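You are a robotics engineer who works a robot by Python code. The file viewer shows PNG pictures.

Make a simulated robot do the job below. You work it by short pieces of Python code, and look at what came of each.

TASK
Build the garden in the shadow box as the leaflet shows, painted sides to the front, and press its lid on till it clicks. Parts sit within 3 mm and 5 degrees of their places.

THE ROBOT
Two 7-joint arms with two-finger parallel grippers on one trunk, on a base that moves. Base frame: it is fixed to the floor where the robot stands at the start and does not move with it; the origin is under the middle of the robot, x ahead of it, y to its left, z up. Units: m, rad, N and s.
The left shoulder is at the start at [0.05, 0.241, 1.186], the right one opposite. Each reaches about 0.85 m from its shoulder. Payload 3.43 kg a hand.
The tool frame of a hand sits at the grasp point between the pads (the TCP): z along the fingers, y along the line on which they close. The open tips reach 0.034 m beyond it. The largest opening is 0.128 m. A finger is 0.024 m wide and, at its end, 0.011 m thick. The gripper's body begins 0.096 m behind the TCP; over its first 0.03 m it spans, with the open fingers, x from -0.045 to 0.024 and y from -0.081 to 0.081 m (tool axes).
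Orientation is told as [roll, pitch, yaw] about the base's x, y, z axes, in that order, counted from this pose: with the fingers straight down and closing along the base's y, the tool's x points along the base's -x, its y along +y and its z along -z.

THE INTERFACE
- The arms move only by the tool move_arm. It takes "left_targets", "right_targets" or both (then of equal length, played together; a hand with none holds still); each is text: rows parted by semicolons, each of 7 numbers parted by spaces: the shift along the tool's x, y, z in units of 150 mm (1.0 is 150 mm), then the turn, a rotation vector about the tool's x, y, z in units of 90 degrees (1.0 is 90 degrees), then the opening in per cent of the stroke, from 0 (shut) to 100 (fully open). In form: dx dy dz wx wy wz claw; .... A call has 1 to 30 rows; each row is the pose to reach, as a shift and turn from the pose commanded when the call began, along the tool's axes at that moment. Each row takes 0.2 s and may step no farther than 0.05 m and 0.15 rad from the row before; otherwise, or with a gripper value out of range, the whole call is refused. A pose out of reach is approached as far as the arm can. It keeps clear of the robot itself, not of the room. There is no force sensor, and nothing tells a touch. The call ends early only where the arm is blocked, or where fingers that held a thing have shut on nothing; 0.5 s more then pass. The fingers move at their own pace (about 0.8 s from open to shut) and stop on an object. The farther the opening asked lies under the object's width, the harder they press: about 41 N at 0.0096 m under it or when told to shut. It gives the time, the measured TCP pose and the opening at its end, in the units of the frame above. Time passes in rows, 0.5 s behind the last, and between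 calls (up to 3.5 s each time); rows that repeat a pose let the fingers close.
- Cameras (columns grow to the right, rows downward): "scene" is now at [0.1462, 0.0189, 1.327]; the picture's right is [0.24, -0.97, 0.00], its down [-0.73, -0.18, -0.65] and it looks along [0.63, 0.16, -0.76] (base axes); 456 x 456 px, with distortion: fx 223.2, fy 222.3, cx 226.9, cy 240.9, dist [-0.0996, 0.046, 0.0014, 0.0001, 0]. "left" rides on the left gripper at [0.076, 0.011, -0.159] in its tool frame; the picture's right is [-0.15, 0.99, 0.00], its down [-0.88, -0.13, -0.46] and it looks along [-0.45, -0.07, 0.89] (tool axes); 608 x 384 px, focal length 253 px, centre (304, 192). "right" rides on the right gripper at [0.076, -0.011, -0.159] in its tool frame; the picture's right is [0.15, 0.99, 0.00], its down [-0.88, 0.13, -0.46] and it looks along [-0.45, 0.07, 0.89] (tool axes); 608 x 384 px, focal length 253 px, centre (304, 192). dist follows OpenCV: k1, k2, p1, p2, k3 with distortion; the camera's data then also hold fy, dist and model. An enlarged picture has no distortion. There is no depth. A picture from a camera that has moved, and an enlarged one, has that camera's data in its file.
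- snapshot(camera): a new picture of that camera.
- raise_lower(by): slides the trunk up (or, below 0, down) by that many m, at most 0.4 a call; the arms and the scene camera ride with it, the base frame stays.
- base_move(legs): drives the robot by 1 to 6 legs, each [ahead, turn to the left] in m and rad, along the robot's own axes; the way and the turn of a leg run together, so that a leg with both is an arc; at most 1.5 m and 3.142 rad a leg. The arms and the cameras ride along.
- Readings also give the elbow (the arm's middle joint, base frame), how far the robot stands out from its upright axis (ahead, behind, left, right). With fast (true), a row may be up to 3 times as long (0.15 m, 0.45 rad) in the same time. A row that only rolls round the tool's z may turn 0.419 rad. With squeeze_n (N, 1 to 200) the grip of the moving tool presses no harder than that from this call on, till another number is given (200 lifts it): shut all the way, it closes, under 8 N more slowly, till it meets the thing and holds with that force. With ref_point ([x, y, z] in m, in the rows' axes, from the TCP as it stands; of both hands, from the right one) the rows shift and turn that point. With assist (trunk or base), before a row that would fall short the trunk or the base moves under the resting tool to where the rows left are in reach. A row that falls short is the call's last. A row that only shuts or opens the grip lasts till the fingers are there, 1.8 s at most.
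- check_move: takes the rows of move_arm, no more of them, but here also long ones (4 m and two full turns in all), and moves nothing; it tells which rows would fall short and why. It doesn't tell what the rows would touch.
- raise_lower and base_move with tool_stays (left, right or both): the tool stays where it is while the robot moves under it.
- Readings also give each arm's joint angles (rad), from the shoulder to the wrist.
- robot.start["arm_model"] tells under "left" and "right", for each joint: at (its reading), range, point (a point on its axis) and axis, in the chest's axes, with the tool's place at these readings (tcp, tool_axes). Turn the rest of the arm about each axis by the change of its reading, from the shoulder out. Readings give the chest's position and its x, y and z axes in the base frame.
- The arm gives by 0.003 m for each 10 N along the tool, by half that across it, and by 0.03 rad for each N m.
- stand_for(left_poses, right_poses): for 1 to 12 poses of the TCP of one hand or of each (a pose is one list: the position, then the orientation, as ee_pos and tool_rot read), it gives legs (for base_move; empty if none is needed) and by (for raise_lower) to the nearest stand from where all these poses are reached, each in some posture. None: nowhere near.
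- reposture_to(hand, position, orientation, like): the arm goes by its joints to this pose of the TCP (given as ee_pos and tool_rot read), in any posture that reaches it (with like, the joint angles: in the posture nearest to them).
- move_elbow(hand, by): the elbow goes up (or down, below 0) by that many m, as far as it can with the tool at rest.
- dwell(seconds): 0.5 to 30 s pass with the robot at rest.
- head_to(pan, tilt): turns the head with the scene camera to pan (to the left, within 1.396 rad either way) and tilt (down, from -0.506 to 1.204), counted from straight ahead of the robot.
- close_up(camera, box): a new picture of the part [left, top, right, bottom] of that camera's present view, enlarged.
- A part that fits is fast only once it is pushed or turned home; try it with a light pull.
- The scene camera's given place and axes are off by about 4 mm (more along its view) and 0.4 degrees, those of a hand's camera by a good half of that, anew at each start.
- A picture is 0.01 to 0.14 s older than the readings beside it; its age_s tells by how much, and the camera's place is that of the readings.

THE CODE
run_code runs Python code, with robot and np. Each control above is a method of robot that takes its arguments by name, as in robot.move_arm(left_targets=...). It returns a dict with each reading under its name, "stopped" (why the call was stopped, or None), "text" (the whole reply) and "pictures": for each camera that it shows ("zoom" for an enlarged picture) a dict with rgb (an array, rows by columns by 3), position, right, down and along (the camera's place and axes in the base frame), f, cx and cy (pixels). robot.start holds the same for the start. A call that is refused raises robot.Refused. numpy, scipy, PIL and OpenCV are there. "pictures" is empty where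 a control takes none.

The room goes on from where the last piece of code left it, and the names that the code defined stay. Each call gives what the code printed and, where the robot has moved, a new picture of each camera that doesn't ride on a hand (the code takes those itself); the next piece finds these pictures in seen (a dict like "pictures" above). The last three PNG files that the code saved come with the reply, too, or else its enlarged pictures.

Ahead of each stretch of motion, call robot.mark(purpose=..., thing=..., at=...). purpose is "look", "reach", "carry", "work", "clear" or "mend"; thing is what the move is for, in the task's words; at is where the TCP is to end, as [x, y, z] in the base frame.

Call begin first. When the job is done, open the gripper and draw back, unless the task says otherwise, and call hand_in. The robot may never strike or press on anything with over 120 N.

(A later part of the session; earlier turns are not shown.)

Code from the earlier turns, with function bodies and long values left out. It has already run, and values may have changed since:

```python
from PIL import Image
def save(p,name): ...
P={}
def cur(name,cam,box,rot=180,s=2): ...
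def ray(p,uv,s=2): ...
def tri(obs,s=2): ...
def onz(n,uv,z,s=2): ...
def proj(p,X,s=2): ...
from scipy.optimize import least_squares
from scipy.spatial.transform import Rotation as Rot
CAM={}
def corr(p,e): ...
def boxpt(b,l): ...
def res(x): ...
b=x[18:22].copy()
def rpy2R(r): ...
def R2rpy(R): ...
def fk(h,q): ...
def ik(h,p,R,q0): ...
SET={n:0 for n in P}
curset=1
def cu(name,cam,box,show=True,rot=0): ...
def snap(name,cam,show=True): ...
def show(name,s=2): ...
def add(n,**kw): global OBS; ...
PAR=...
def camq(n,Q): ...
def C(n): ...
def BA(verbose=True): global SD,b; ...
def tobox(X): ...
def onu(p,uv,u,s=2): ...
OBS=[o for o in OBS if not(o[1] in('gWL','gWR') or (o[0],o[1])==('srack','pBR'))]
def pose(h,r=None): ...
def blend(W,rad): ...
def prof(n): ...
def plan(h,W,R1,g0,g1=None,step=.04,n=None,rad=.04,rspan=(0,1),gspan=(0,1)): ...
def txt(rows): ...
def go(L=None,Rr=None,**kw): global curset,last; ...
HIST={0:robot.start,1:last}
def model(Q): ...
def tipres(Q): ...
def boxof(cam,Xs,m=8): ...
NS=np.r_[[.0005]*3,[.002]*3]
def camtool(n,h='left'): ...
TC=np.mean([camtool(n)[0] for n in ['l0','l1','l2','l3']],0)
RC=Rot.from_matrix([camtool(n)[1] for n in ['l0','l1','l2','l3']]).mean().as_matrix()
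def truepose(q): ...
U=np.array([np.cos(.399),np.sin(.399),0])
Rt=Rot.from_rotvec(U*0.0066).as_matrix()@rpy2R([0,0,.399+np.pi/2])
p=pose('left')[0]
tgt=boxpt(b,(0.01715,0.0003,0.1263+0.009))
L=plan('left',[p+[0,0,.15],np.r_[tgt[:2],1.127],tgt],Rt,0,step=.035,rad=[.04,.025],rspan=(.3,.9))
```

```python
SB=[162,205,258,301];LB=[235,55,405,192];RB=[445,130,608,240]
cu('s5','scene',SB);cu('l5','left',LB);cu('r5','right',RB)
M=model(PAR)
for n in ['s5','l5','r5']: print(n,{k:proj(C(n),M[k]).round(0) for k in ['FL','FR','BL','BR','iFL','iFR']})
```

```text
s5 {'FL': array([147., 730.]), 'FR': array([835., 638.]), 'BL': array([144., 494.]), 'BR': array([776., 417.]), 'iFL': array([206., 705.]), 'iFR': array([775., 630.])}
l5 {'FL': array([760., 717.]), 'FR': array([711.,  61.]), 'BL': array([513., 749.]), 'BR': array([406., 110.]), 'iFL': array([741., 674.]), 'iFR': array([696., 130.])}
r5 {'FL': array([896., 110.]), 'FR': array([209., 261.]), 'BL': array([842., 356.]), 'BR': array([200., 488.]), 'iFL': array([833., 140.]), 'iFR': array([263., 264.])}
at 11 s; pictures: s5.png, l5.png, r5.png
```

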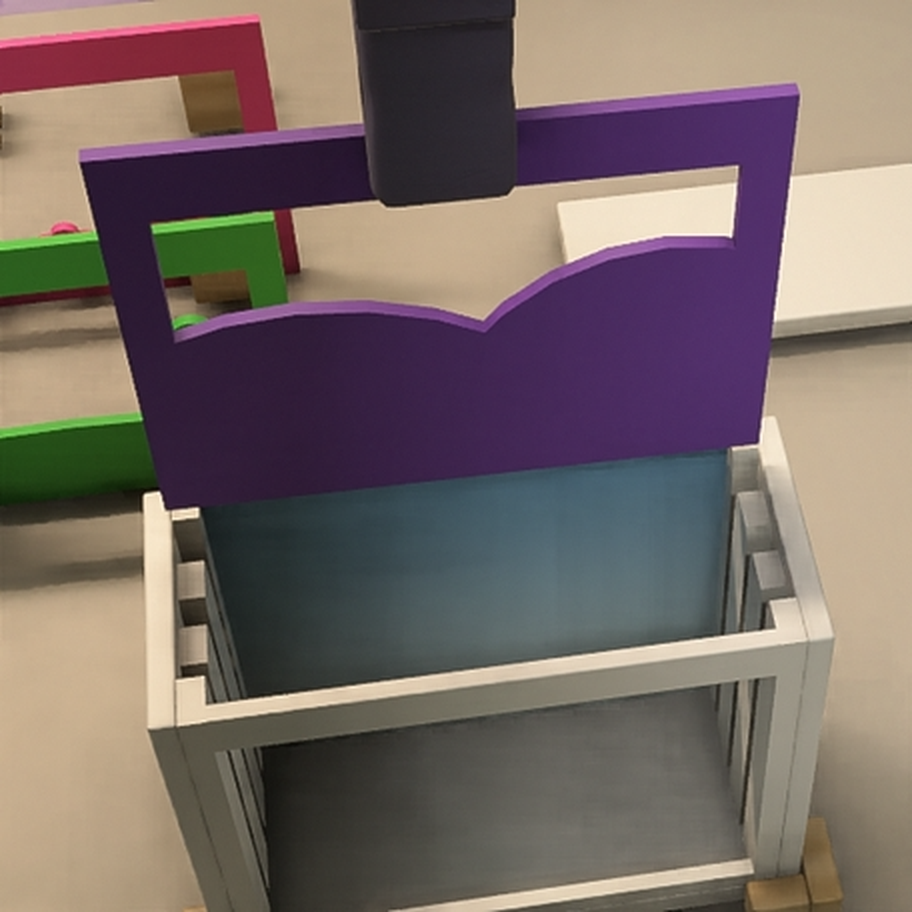

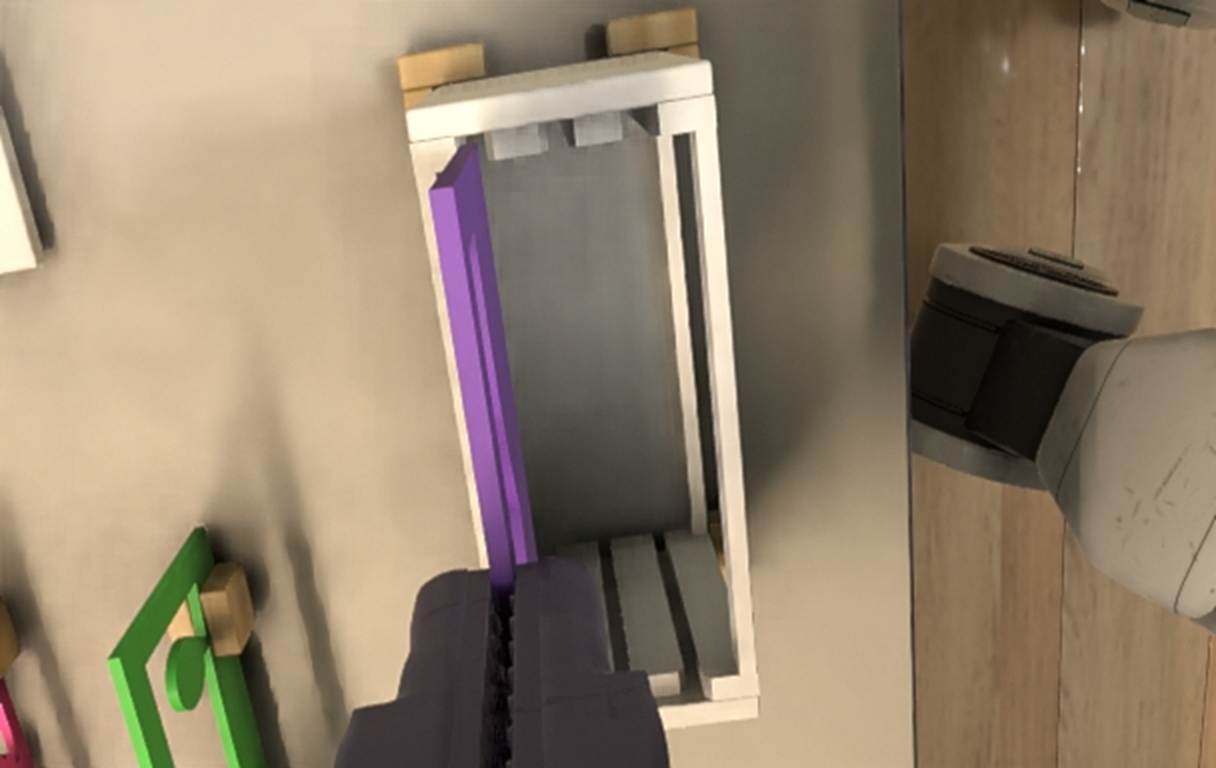

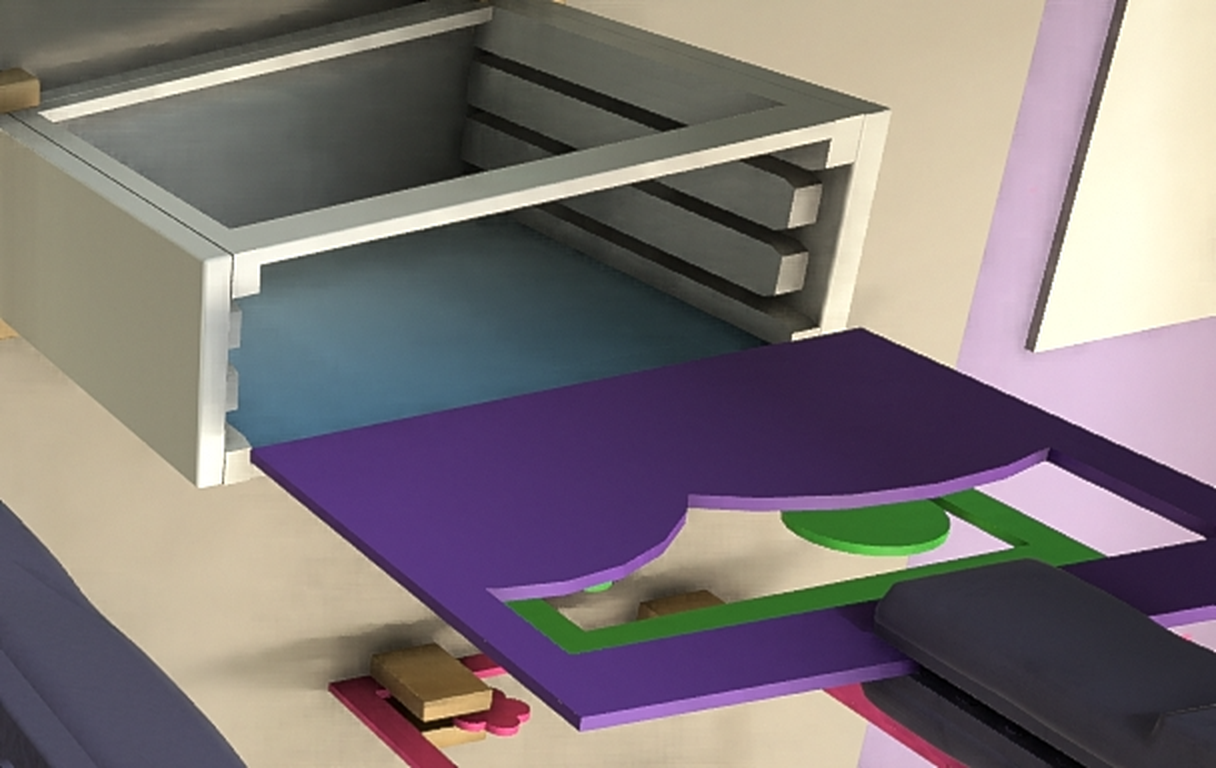

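```python
add('s5',FL=(148,729),FR=(833,636),BL=(143,493),BR=(776,417),iFL=(205,704),iFR=(775,628),pTR=(260,23),pBR=(301,272),gTR=(274,222),lBL=(557,202))
add('l5',FL=(759,717),FR=(711,60),BR=(405,110),iFL=(740,674),iFR=(696,130),gTR=(120,657),gBR=(206,526))
add('r5',FL=(890,109),FR=(203,260),BR=(196,487),iFL=(828,139),iFR=(260,264),winBL=(491,7),winBR=(37,111),pBR=(328,684))
BA(False)
def toboxv(d): return tobox(b[:3]+d)
def fitheld(obs,kind='pan'):
    if kind=='pan':
        W,H,w,t=PAR['pan'];th=-.00155
        Lc={'TL':(th,W/2,H),'TR':(th,-W/2,H),'BL':(th,W/2,0),'BR':(th,-W/2,0),'WL':(th,w/2,H-t),'WR':(th,-w/2,H-t)}
    else:
        W,D=PAR['lid'][4:];H=0
        Lc={'FL':(-D/2,W/2,0),'FR':(-D/2,-W/2,0),'BL':(D/2,W/2,0),'BR':(D/2,-W/2,0)}
    Cs={n:C(n) for n in obs}
    def res(x):
        R=Rot.from_rotvec(x[3:]).as_matrix()
        return np.concatenate([proj(Cs[n],boxpt(b,x[:3]+R@np.array(Lc[k])))-uv for n,o in obs.items() for k,uv in o.items()])
    s=least_squares(res,np.zeros(6),x_scale=1e-3);x=s.x
    print('ref (mm)',(x[:3]*1000).round(2),'rot u,v,z',x[3:],'top',((x[:3]+Rot.from_rotvec(x[3:]).apply([0,0,H]))*1000).round(2),'res',s.fun.round(1))
    return x
h=fitheld({'s5':dict(TL=(80,163),TR=(800,96),BL=(164,510),BR=(759,443),WL=(150,224),WR=(739,165)),'l5':dict(TR=(454,187),BR=(478,142)),'r5':dict(BL=(861,328),BR=(252,449),TR=(581,716),WL=(1205,539),WR=(582,631))})
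for k,o in {'R0w':[('s1box',(798,308)),('r1box',(250,486)),('l5',(656,103))],'R1aw':[('s1box',(788,292)),('l5',(621,111))],'R1bw':[('s1box',(777,253)),('l5',(572,119))],'L1aw':[('r1box',(1007,331)),('s1box',(94,385)),('r5',(823,183))],'L1bw':[('r1box',(1011,385)),('s1box',(92,341)),('r5',(815,224))],'L2aw':[('r1box',(1016,422)),('s1box',(92,311)),('r5',(808,251))]}.items():
    X,e=tri([(C(n),uv) for n,uv in o]);print(k,(tobox(X)*1000).round(2),e.round(1))
```

```text
cost 89.68278051505614 521
  off l1rack pWR [-3.  1.]
box [0.5435 0.1014 0.9649 0.3984] +- [0.4 0.5 1.  1.5]
dim [0.1362 0.0573 0.1138 0.012  0.0997 0.1135 0.0499] +- [0.2 0.1 0.2 0.2 0.3 0.2 0.1]
pan [0.1239 0.0996 0.1054 0.0159] +- [0.2 0.3 0.2 0.2]
g [ 0.6139  0.2394  0.9507  0.3991 -0.0049] +- [0.4 0.4 1.  1.9 2.3]
p [ 0.6832  0.2687  0.9507  0.3988 -0.0047] +- [0.4 0.5 1.  2.  2.7]
v [ 0.7523  0.2978  0.951   0.4022 -0.0024] +- [0.5 0.5 1.  1.9 2.2]
lid [0.7426 0.0664 0.8647 0.4006 0.1361 0.0572] +- [0.6 0.6 1.1 1.9 0.3 0.2]
Escene [ 0.0007  0.0086  0.0006 -0.0018  0.0036 -0.0018] +- [0.7 0.9 1.  1.4 1.4 1.5]
Eleft [ 0.0006 -0.0001 -0.0012  0.0024 -0.0017 -0.0032] +- [0.3 0.6 0.9 1.3 1.3 1.5]
Eright [ 0.0002 -0.0001  0.0012  0.0031  0.0025 -0.0032] +- [0.8 0.9 1.1 1.3 1.3 1.6]
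tip [0.0097 0.001  0.0338] +- [0.5 0.2 0.7]
ref (mm) [18.23  0.47  7.55] rot u,v,z [ 0.0089 -0.0053 -0.0171] top [ 17.69  -0.41 107.11] res [ -3.2  -0.8  -3.9   3.4   2.   -1.5   0.1   3.8  -3.   -1.6  -0.1   3.9
   1.1   1.6   1.1  -2.1  -9.    2.8  -4.9  -3.2  -0.7  -4.7  16.   -3.3
 -12.7  18.3]
R0w [-17.98 -62.48  -0.25] [0.3 0.3 0.1]
R1aw [-11.68 -62.13  -4.61] [0.4 0.4]
R1bw [ -2.27 -62.09  -5.68] [0.4 0.4]
L1aw [-11.8   62.15  -5.04] [0.1 0.  0.1]
L1bw [-2.35 62.2  -5.18] [0.2 0.2 0.1]
L2aw [ 4.32 62.32 -5.57] [0.1 0.1 0.1]
at 11 s; pictures: none, as the robot has not moved
```

```python
OBS=[o for o in OBS if not(o[1][1:] in('WL','WR'))]
EXTRA=[tipres,lambda Q:(Q['pan'][2:]-[.106,.016])/.001]
BA(False)
h=fitheld({'s5':dict(TL=(80,163),TR=(800,96),BL=(164,510),BR=(759,443)),'l5':dict(TR=(454,187),BR=(478,142)),'r5':dict(BL=(861,328),BR=(252,449),TR=(581,716))})
p,R=truepose(C('l5'));print(tobox(p)*1000,R2rpy(R))
cu('l5z','left',[262,50,363,114]);cu('s5z','scene',[170,225,252,301]);
```

```text
cost 78.49200273442615 495
box [0.5436 0.1014 0.9648 0.3983] +- [0.4 0.5 1.  1.5]
dim [0.1362 0.0573 0.1138 0.012  0.0997 0.1135 0.0499] +- [0.2 0.1 0.2 0.2 0.3 0.2 0.1]
pan [0.1239 0.0996 0.106  0.016 ] +- [0.2 0.3 1.  1. ]
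g [ 0.6139  0.2394  0.9507  0.3991 -0.0053] +- [0.4 0.4 1.  1.9 2.3]
p [ 0.6832  0.2686  0.9508  0.3992 -0.0049] +- [0.4 0.5 1.  2.1 2.7]
v [ 0.7523  0.2978  0.9511  0.402  -0.0029] +- [0.5 0.5 1.  1.9 2.2]
lid [0.7427 0.0664 0.8646 0.4006 0.1362 0.0572] +- [0.6 0.6 1.1 1.9 0.3 0.2]
Escene [ 0.0007  0.0086  0.0006 -0.0018  0.0036 -0.0017] +- [0.7 0.9 1.  1.4 1.4 1.5]
Eleft [ 0.0006 -0.0001 -0.0012  0.0023 -0.0019 -0.0033] +- [0.3 0.6 0.9 1.3 1.3 1.6]
Eright [ 0.0002 -0.0001  0.0012  0.0031  0.0025 -0.0031] +- [0.8 0.9 1.1 1.3 1.3 1.6]
tip [0.0097 0.001  0.0338] +- [0.5 0.2 0.7]
ref (mm) [17.61  0.65  8.85] rot u,v,z [ 0.0153 -0.0086 -0.0021] top [ 16.75  -0.87 108.44] res [-2.5 -0.6 -0.9 -0.7  0.  -0.1 -0.7  0.1 -0.  -1.8 -0.6 -0.6  0.3 -0.6
 -1.9 -0.3  0.4 -0.9]
[ 16.9092  -0.0509 133.8816] [-0.0068 -0.0102  1.9672]
at 11 s; pictures: l5z.png, s5z.png
```

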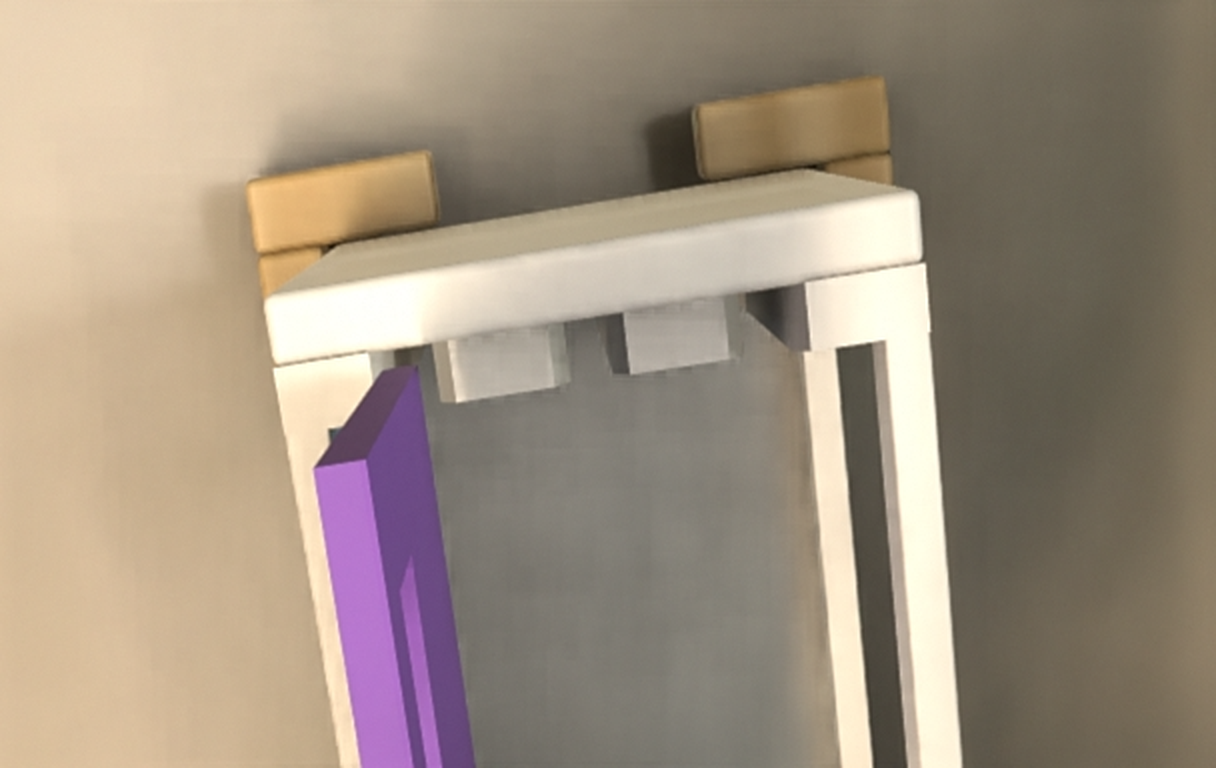

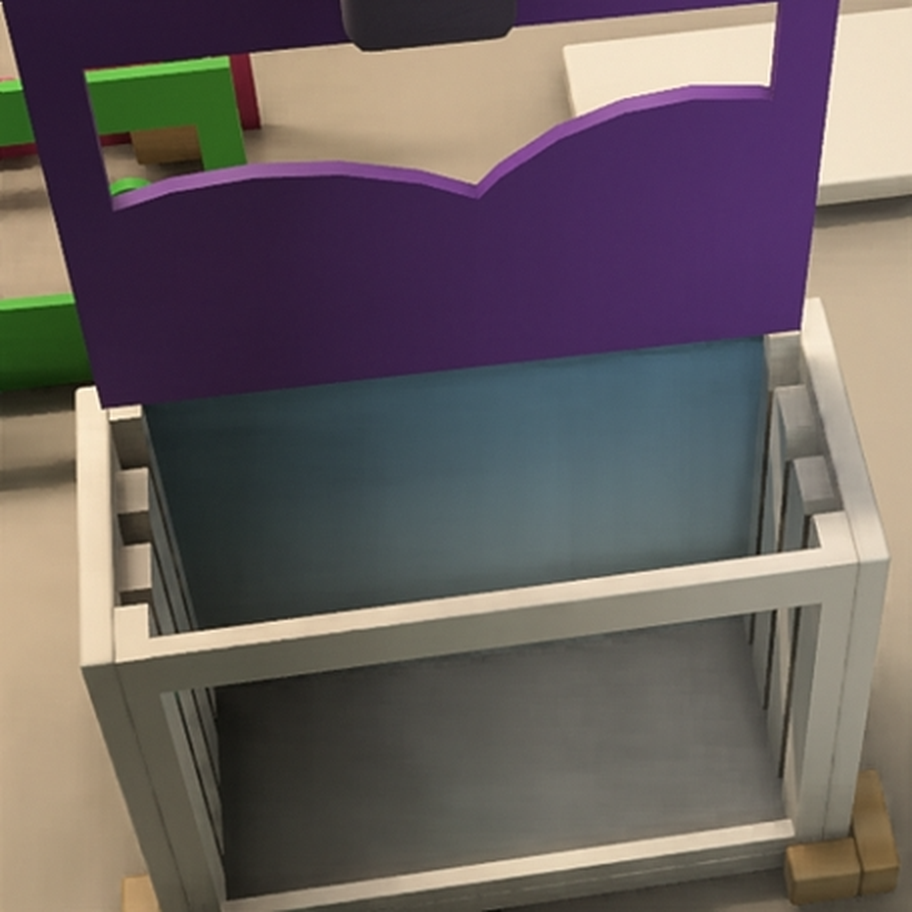

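```python
def Bm(): return Rot.from_rotvec([0,0,b[3]]).as_matrix()
def rel(steps,ref=None):
    """steps: (d in box frame, rotvec in box frame, opening); turn about ref (box frame)"""
    p,R=pose('left');B=Bm();X=boxpt(b,ref) if ref is not None else p;rows=[]
    for d,w,g in steps:
        w=B@np.array(w,float);dp=B@np.array(d,float)+Rot.from_rotvec(w).apply(p-X)-(p-X)
        rows.append(np.r_[R.T@dp/.15,R.T@w/(np.pi/2),g])
    return np.array(rows)
d=np.array([0.01715,0,0.002])-h[:3]
robot.mark(purpose='carry',thing='purple hills panel',at=[float(v) for v in boxpt(b,(0.01715,0,0.0355))])
go(rel([(d*[1,1,.6],-h[3:],0),(d,-h[3:],0)],h[:3]))
def three(SB=SB,LB=LB,RB=RB):
    s=curset
    cu('s%d'%s,'scene',SB);cu('l%d'%s,'left',LB);cu('r%d'%s,'right',RB)
    p,R=truepose(C('l%d'%s));print('by camera',tobox(p)*1000,R2rpy(R))
three()
```

```text
stopped None t 11.9 set 6
  left_ee_pos [0.5575, 0.1084, 1.0908]
  left_tool_rot [0.008, 0.005, 1.969]
  left_finger_gap 0.0019
  left_elbow [0.4376, 0.3827, 1.3621]
  left_joint angles [2.293, 0.529, -1.953, 1.895, -0.974, 1.412, 0.023]
  chest position [0.1714, -0.0008, 1.1843]
  in box frame [ 15.5547   1.0578 125.9566]
by camera [ 16.2315   1.4731 125.9893] [0.0072 0.0046 1.9689]
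at 12 s; pictures: scene, s6.png, l6.png, r6.png
```

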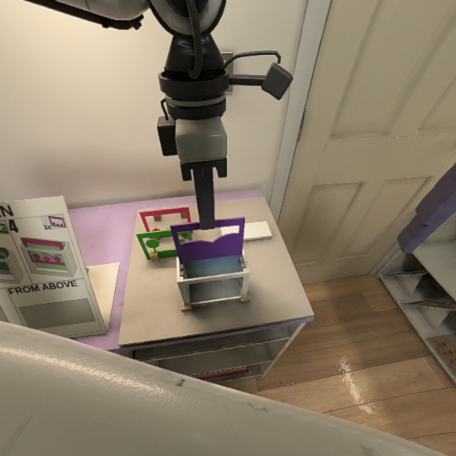

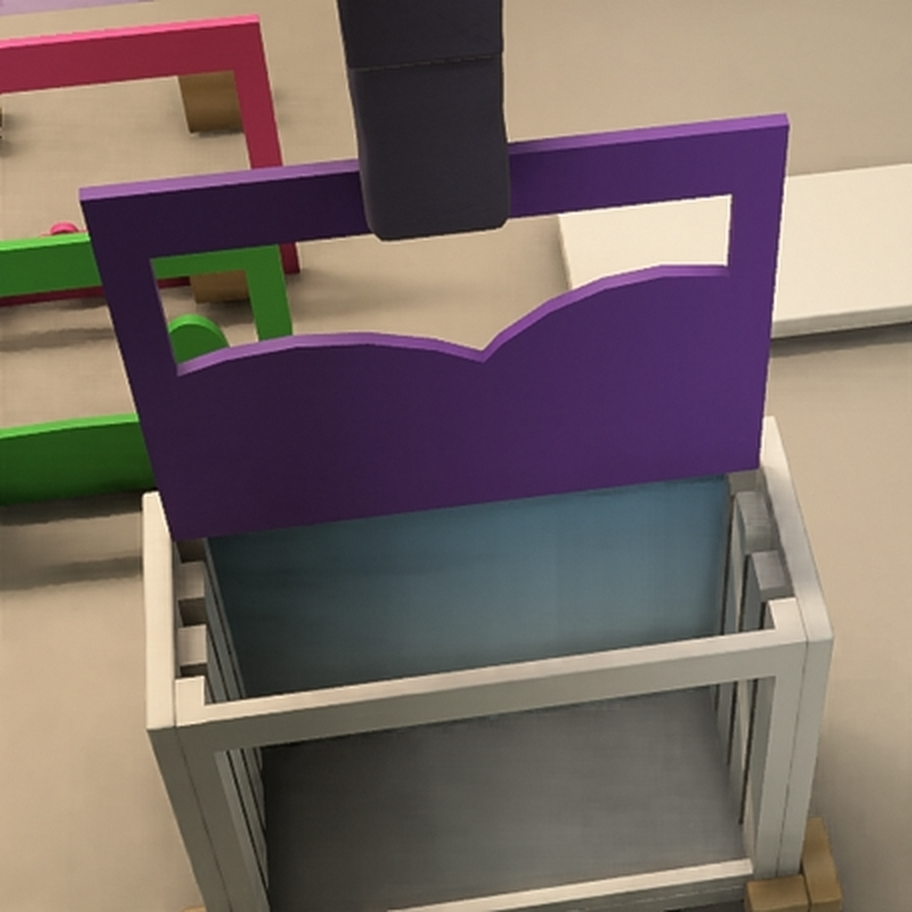

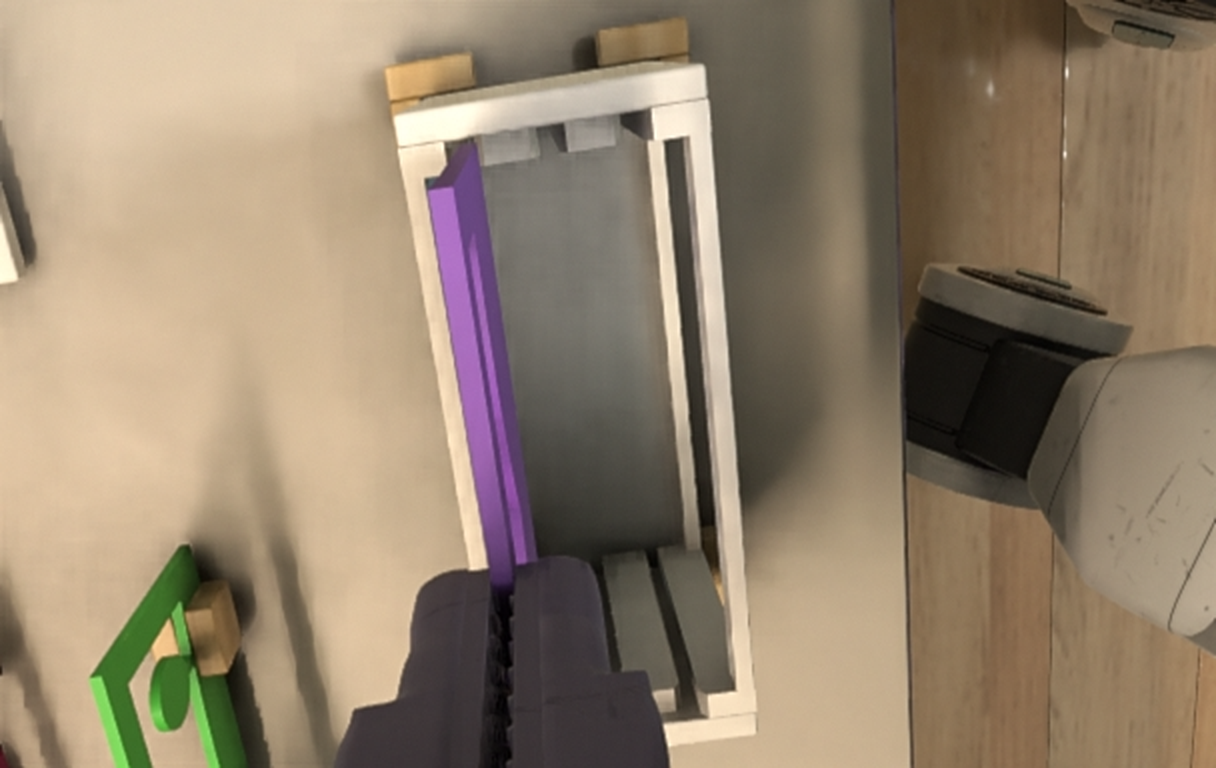

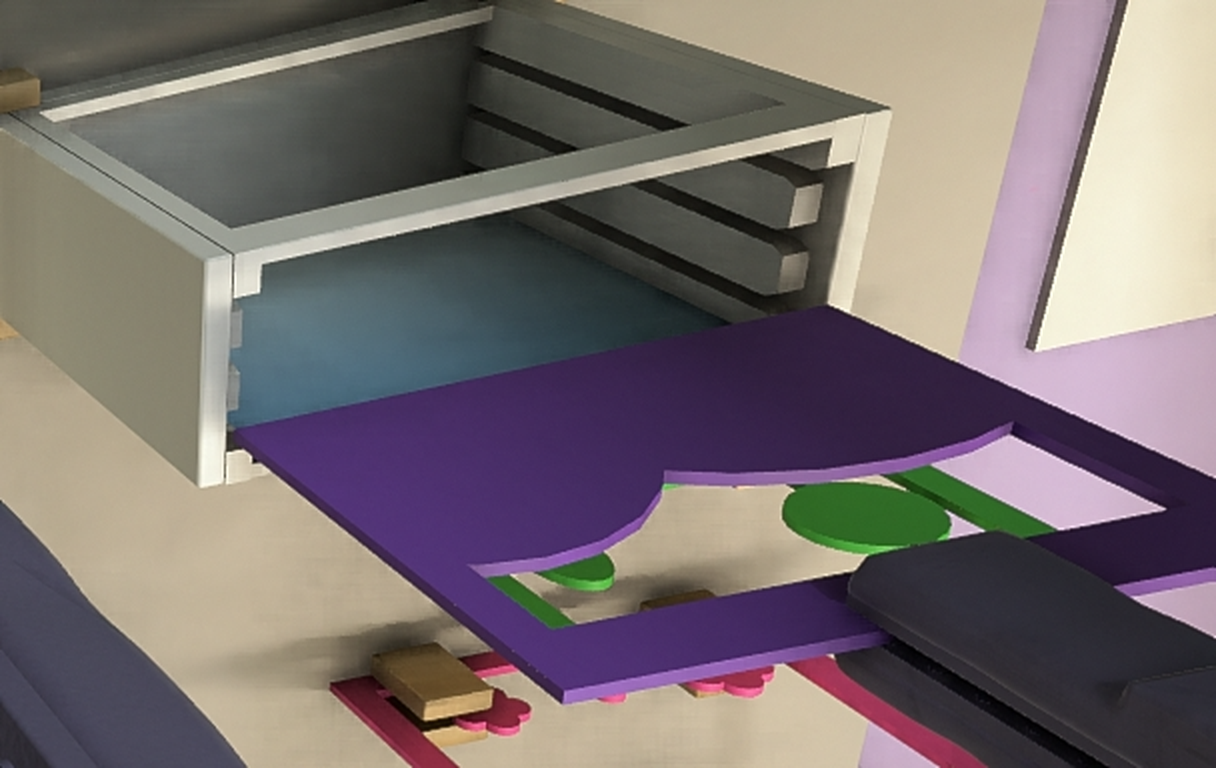

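```python
def resect(n,**o):
    add(n,**o);k='N%s%d'%(CAM[n],SET[n]);M=model(PAR);X=np.array([M[j] for j in o]);uv=np.array(list(o.values()))
    f=lambda e:np.r_[((proj(corr(P[n],PAR['E'+CAM[n]]+e),X)-uv)/.8).ravel(),e/NS]
    s=least_squares(f,np.zeros(6),x_scale=1e-3);PAR[k]=s.x;print(n,(s.x*1000).round(1),np.abs(s.fun[:-6]).max().round(1))
resect('s6',FL=(147,729),FR=(833,636),BL=(142,493),BR=(775,417),iFL=(204,704),iFR=(774,628),pTR=(260,23),pBR=(300,272))
resect('l6',FL=(757,735),FR=(705,63),BR=(393,115),iFL=(736,690),iFR=(688,136),gTR=(102,676),gBR=(189,544))
resect('r6',FL=(891,109),FR=(204,260),BR=(197,487),iFL=(829,139),iFR=(261,264),winBL=(492,7),winBR=(38,111),pBR=(329,684))
h=fitheld({'s6':dict(TL=(80,201),TR=(789,126),BL=(173,541),BR=(759,469)),'l6':dict(TR=(454,187),BR=(478,142)),'r6':dict(BL=(826,305),BR=(233,430),TR=(562,690))})
p,R=truepose(C('l6'));print(tobox(p)*1000,R2rpy(R))
cu('l6z','left',[262,50,363,114]);cu('s6z','scene',[174,225,250,301],False)
def crops(n,cs,name,r=60,k=4):
    im=Image.fromarray(np.asarray(P[n]['rgb']).astype('uint8'));im=im.resize((im.width*2,im.height*2),Image.LANCZOS)
    out=Image.new('RGB',(2*r*k*len(cs),2*r*k))
    for i,(u,v) in enumerate(cs):
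        u,v=int(u),int(v);out.paste(im.crop((u-r,v-r,u+r,v+r)).resize((2*r*k,2*r*k),Image.BICUBIC),(2*r*k*i,0))
    out.save(name)
crops('s6z',[proj(C('s6z'),boxpt(b,(.016,v,0))) for v in (.062,-.062)],'c.png')
```

```text
s6 [ 0.1  0.3 -0.2  0.6  0.1  0. ] 1.5
l6 [ 0.1  0.2 -0.2 -0.3 -2.5  0.9] 1.6
r6 [ 0.4  0.1 -0.5  0.2 -0.2  0.2] 1.8
ref (mm) [15.87  0.27  1.2 ] rot u,v,z [-0.0019  0.0041 -0.0035] top [ 16.28   0.46 100.8 ] res [-1.5 -0.1  0.1 -0.5 -1.1 -0.2  0.3 -0.4 -0.8 -0.9 -1.  -1.4  0.2 -0.2
 -0.5 -1.4  0.6 -1.5]
[ 16.5741   1.5728 126.2406] [0.0054 0.0046 1.967 ]
at 12 s; pictures: l6z.png, c.png
```

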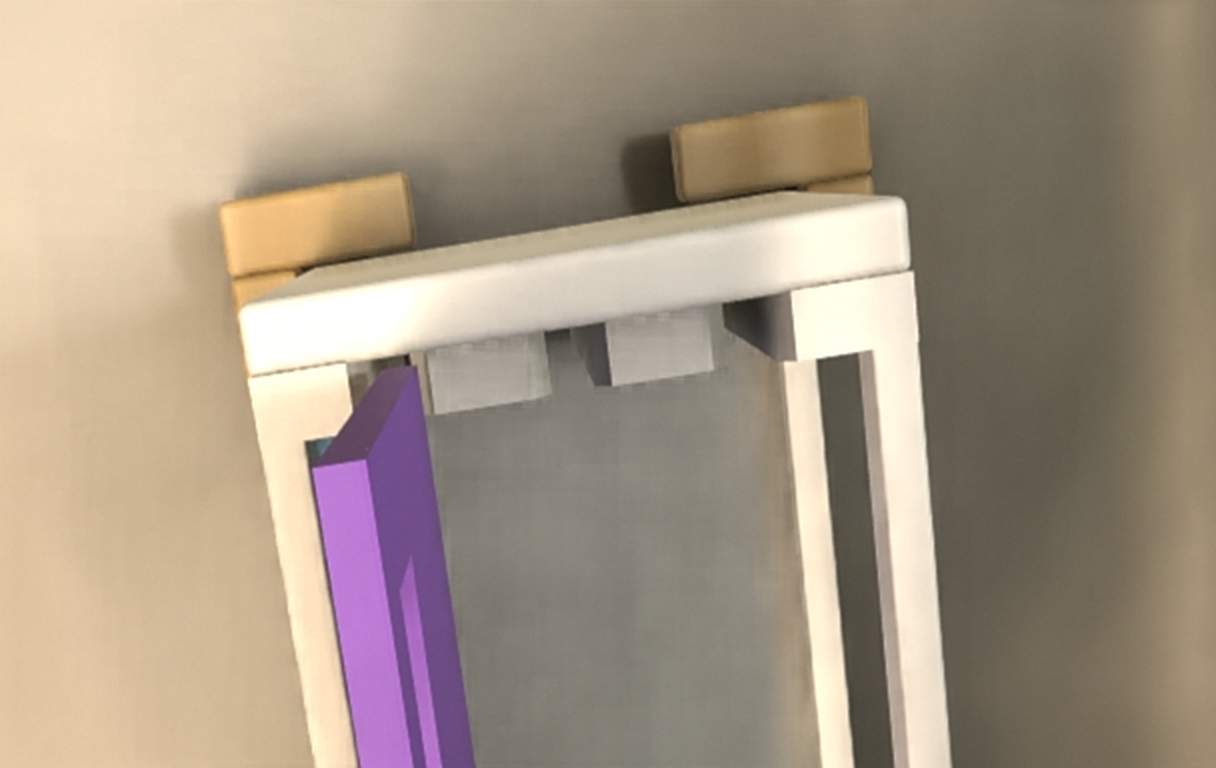

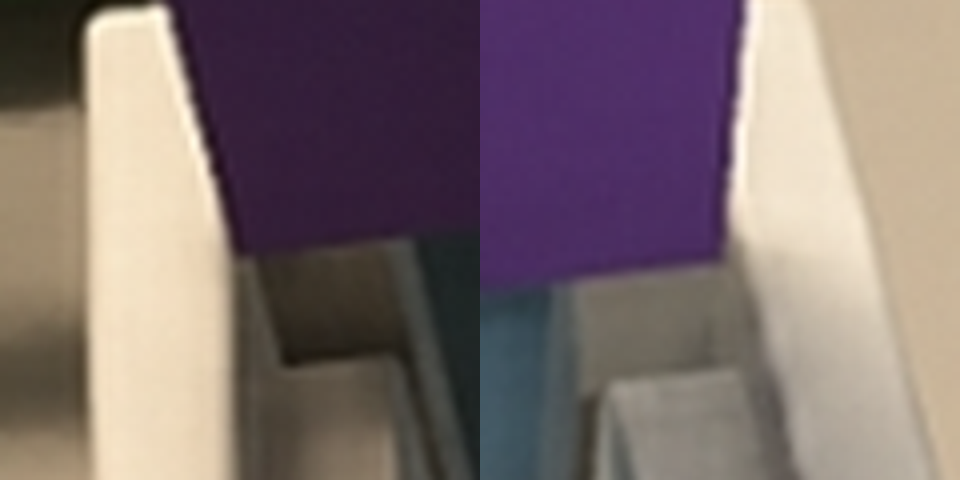

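```python
w=[0.001,-0.002,0.002]
go(rel([([.001,-.0002,-.001],w,0),([.0011,-.0002,-.005],w,0),([.0011,-.0002,-.010],w,0),([.0011,-.0002,-.015],w,0)],h[:3]))
three()
```

```text
stopped None t 13.1 set 7
  left_ee_pos [0.5591, 0.1085, 1.0761]
  left_tool_rot [0.005, 0.004, 1.967]
  left_finger_gap 0.0019
  left_elbow [0.4407, 0.386, 1.3557]
  left_joint angles [2.269, 0.531, -1.969, 1.913, -1.004, 1.382, 0.033]
  chest position [0.1714, -0.0007, 1.1843]
  in box frame [ 17.0683   0.5295 111.2566]
by camera [ 17.6335   1.6139 111.981 ] [0.0074 0.006  1.9691]
at 13 s; pictures: scene, s7.png, l7.png, r7.png
```

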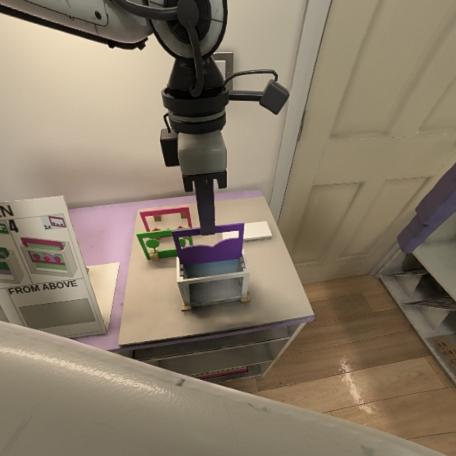

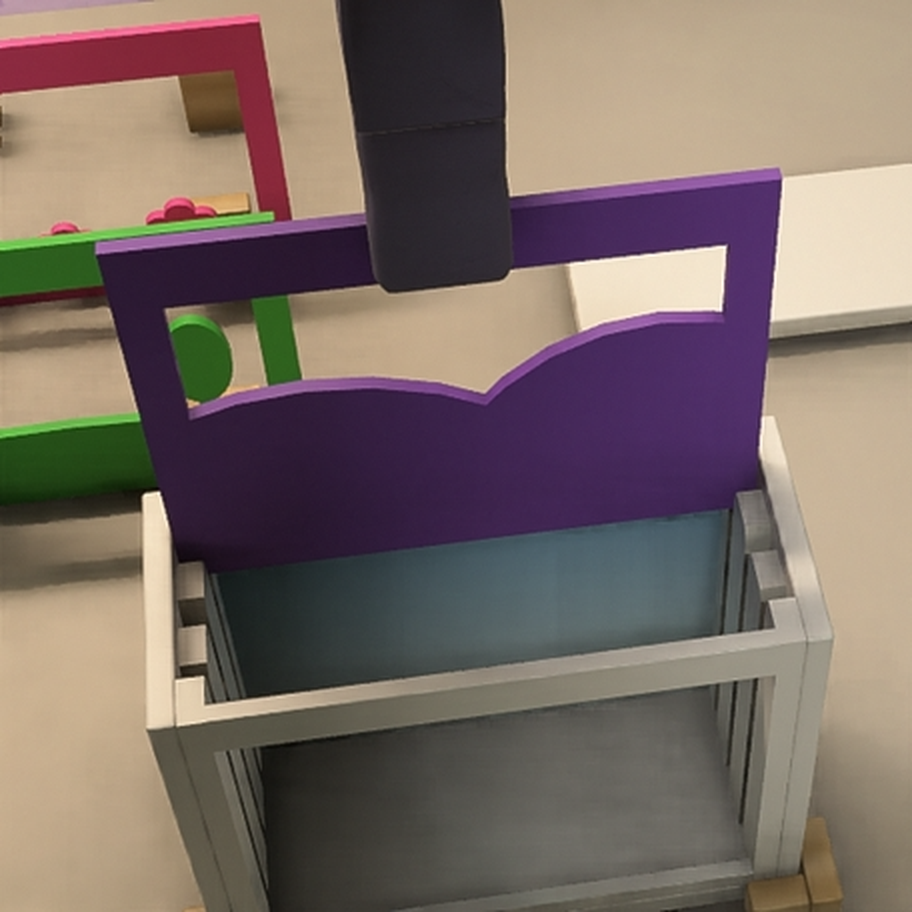

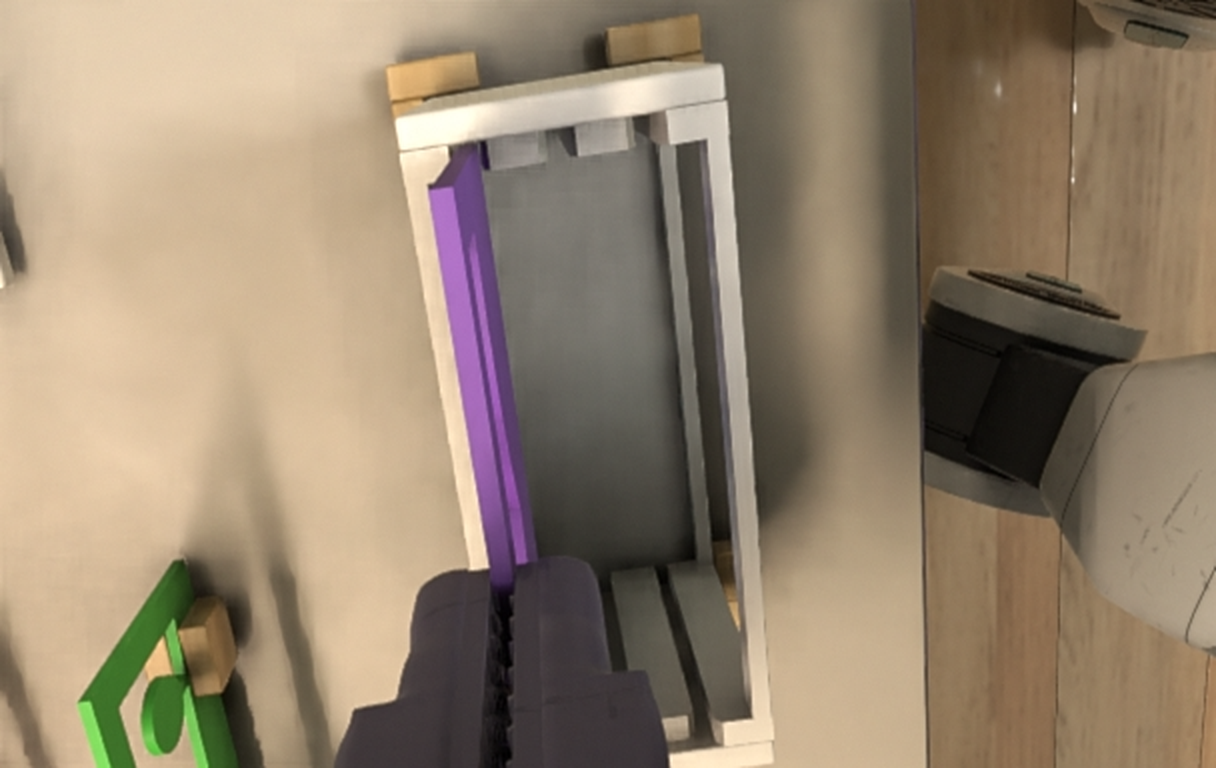

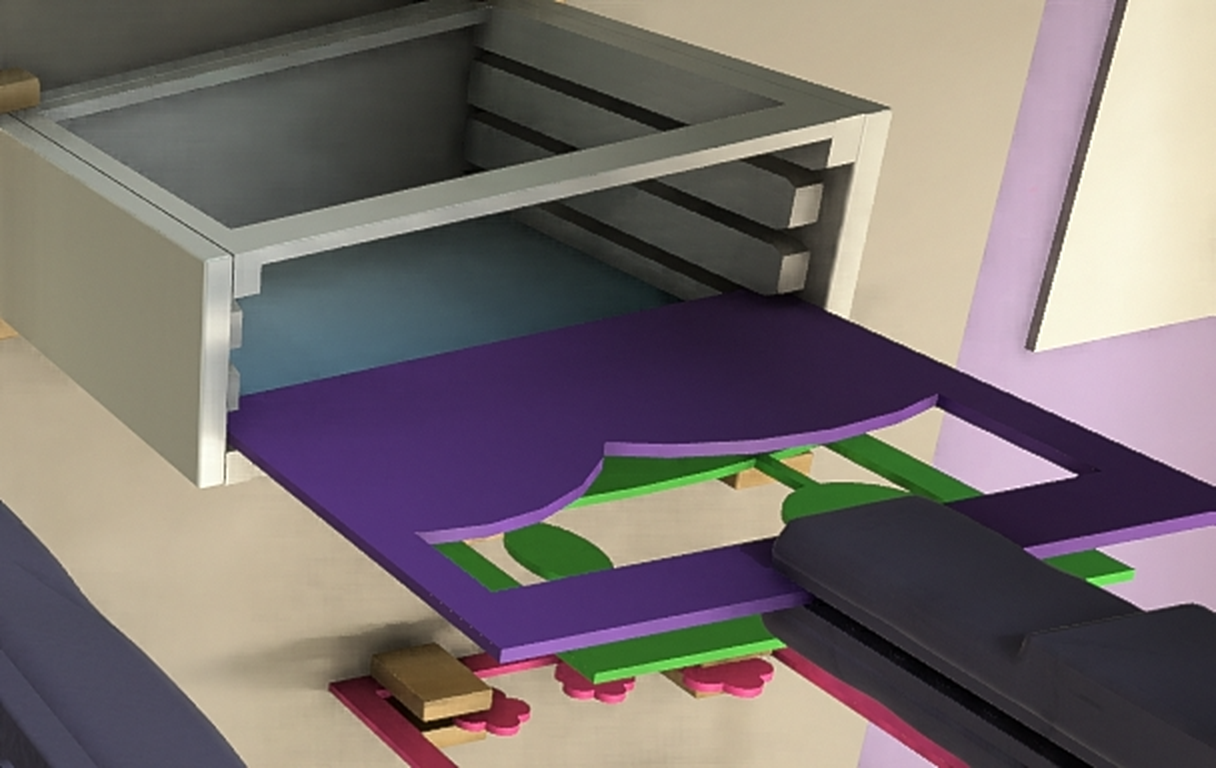

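```python
w=np.array([0.0015,-0.002,0.0]);d=np.array([-.0002,-.0003,-.0765])
go(rel([(d*f,w*f,0) for f in prof(7)],(0.017,0,-.013)))
three(SB=[170,225,258,313])
```

```text
stopped None t 14.8 set 8
  left_ee_pos [0.5586, 0.1086, 0.9997]
  left_tool_rot [0.006, 0.007, 1.968]
  left_finger_gap 0.0019
  left_elbow [0.4587, 0.3764, 1.3318]
  left_joint angles [2.155, 0.508, -2.07, 1.986, -1.152, 1.215, 0.099]
  chest position [0.1714, -0.0007, 1.1845]
  in box frame [16.6462  0.8156 34.8566]
by camera [17.5414  0.2488 36.028 ] [0.0073 0.0041 1.9684]
at 15 s; pictures: scene, s8.png, l8.png, r8.png
```

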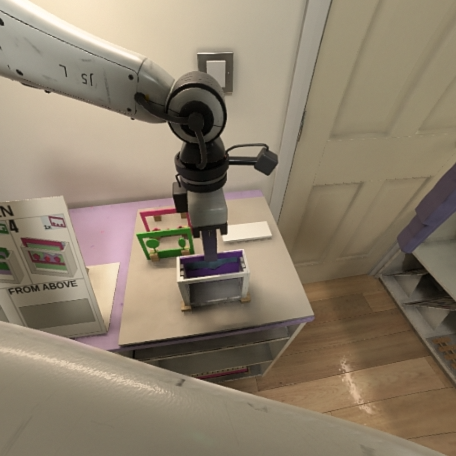

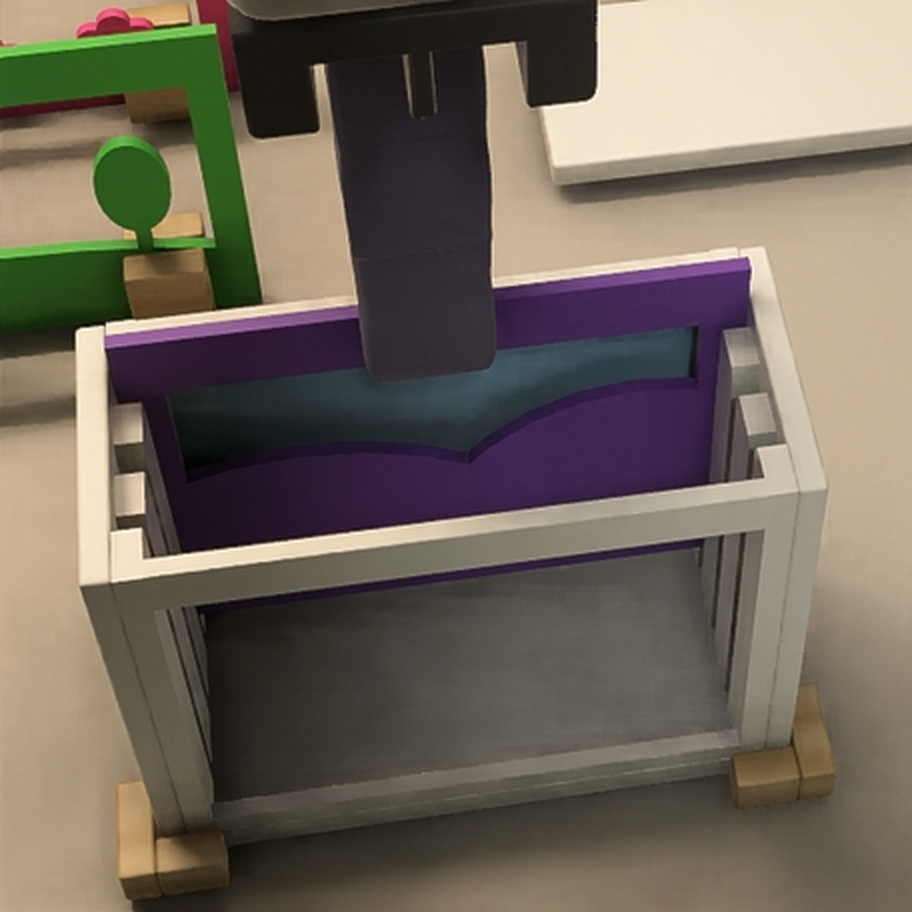

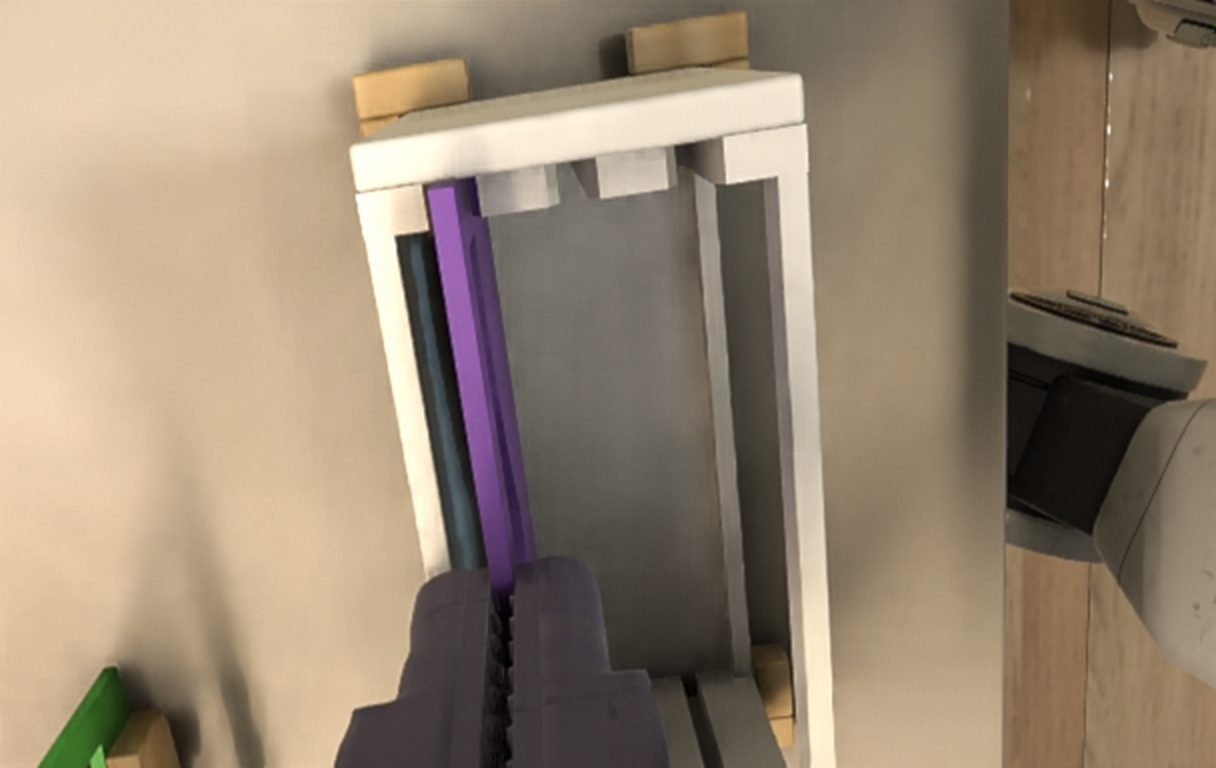

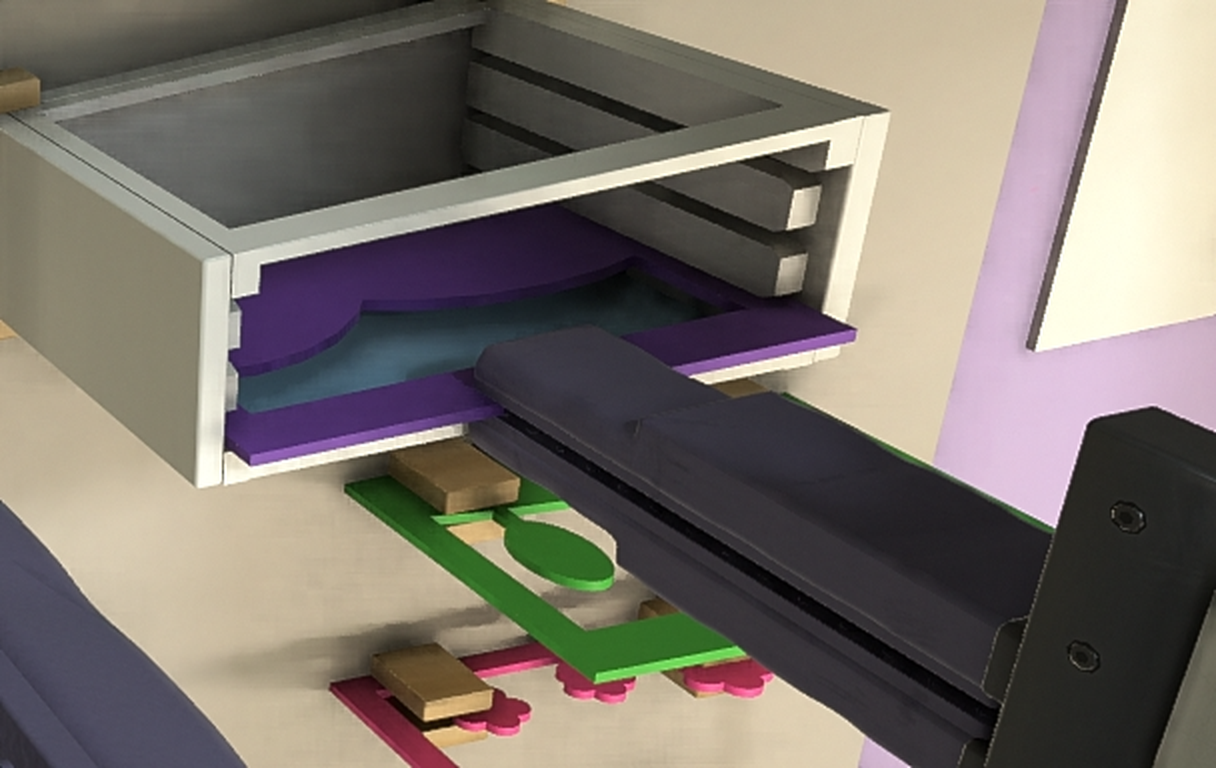

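```python
robot.mark(purpose='clear',thing='purple hills panel',at=[float(v) for v in pose('left')[0]])
go(rel([([0,0,0],[0,0,0],16)]))
three(SB=[170,225,258,313])
```

```text
stopped None t 15.5 set 9
  left_ee_pos [0.5583, 0.1085, 0.9997]
  left_tool_rot [-0.001, 0.007, 1.97]
  left_finger_gap 0.0209
  left_elbow [0.4606, 0.3752, 1.3333]
  left_joint angles [2.161, 0.506, -2.07, 1.993, -1.161, 1.21, 0.11]
  chest position [0.1713, -0.0007, 1.1845]
  in box frame [16.3309  0.8397 34.8566]
by camera [17.0865  1.4959 34.8374] [-0.0012  0.0053  1.9675]
at 16 s; pictures: scene, s9.png, l9.png, r9.png
```

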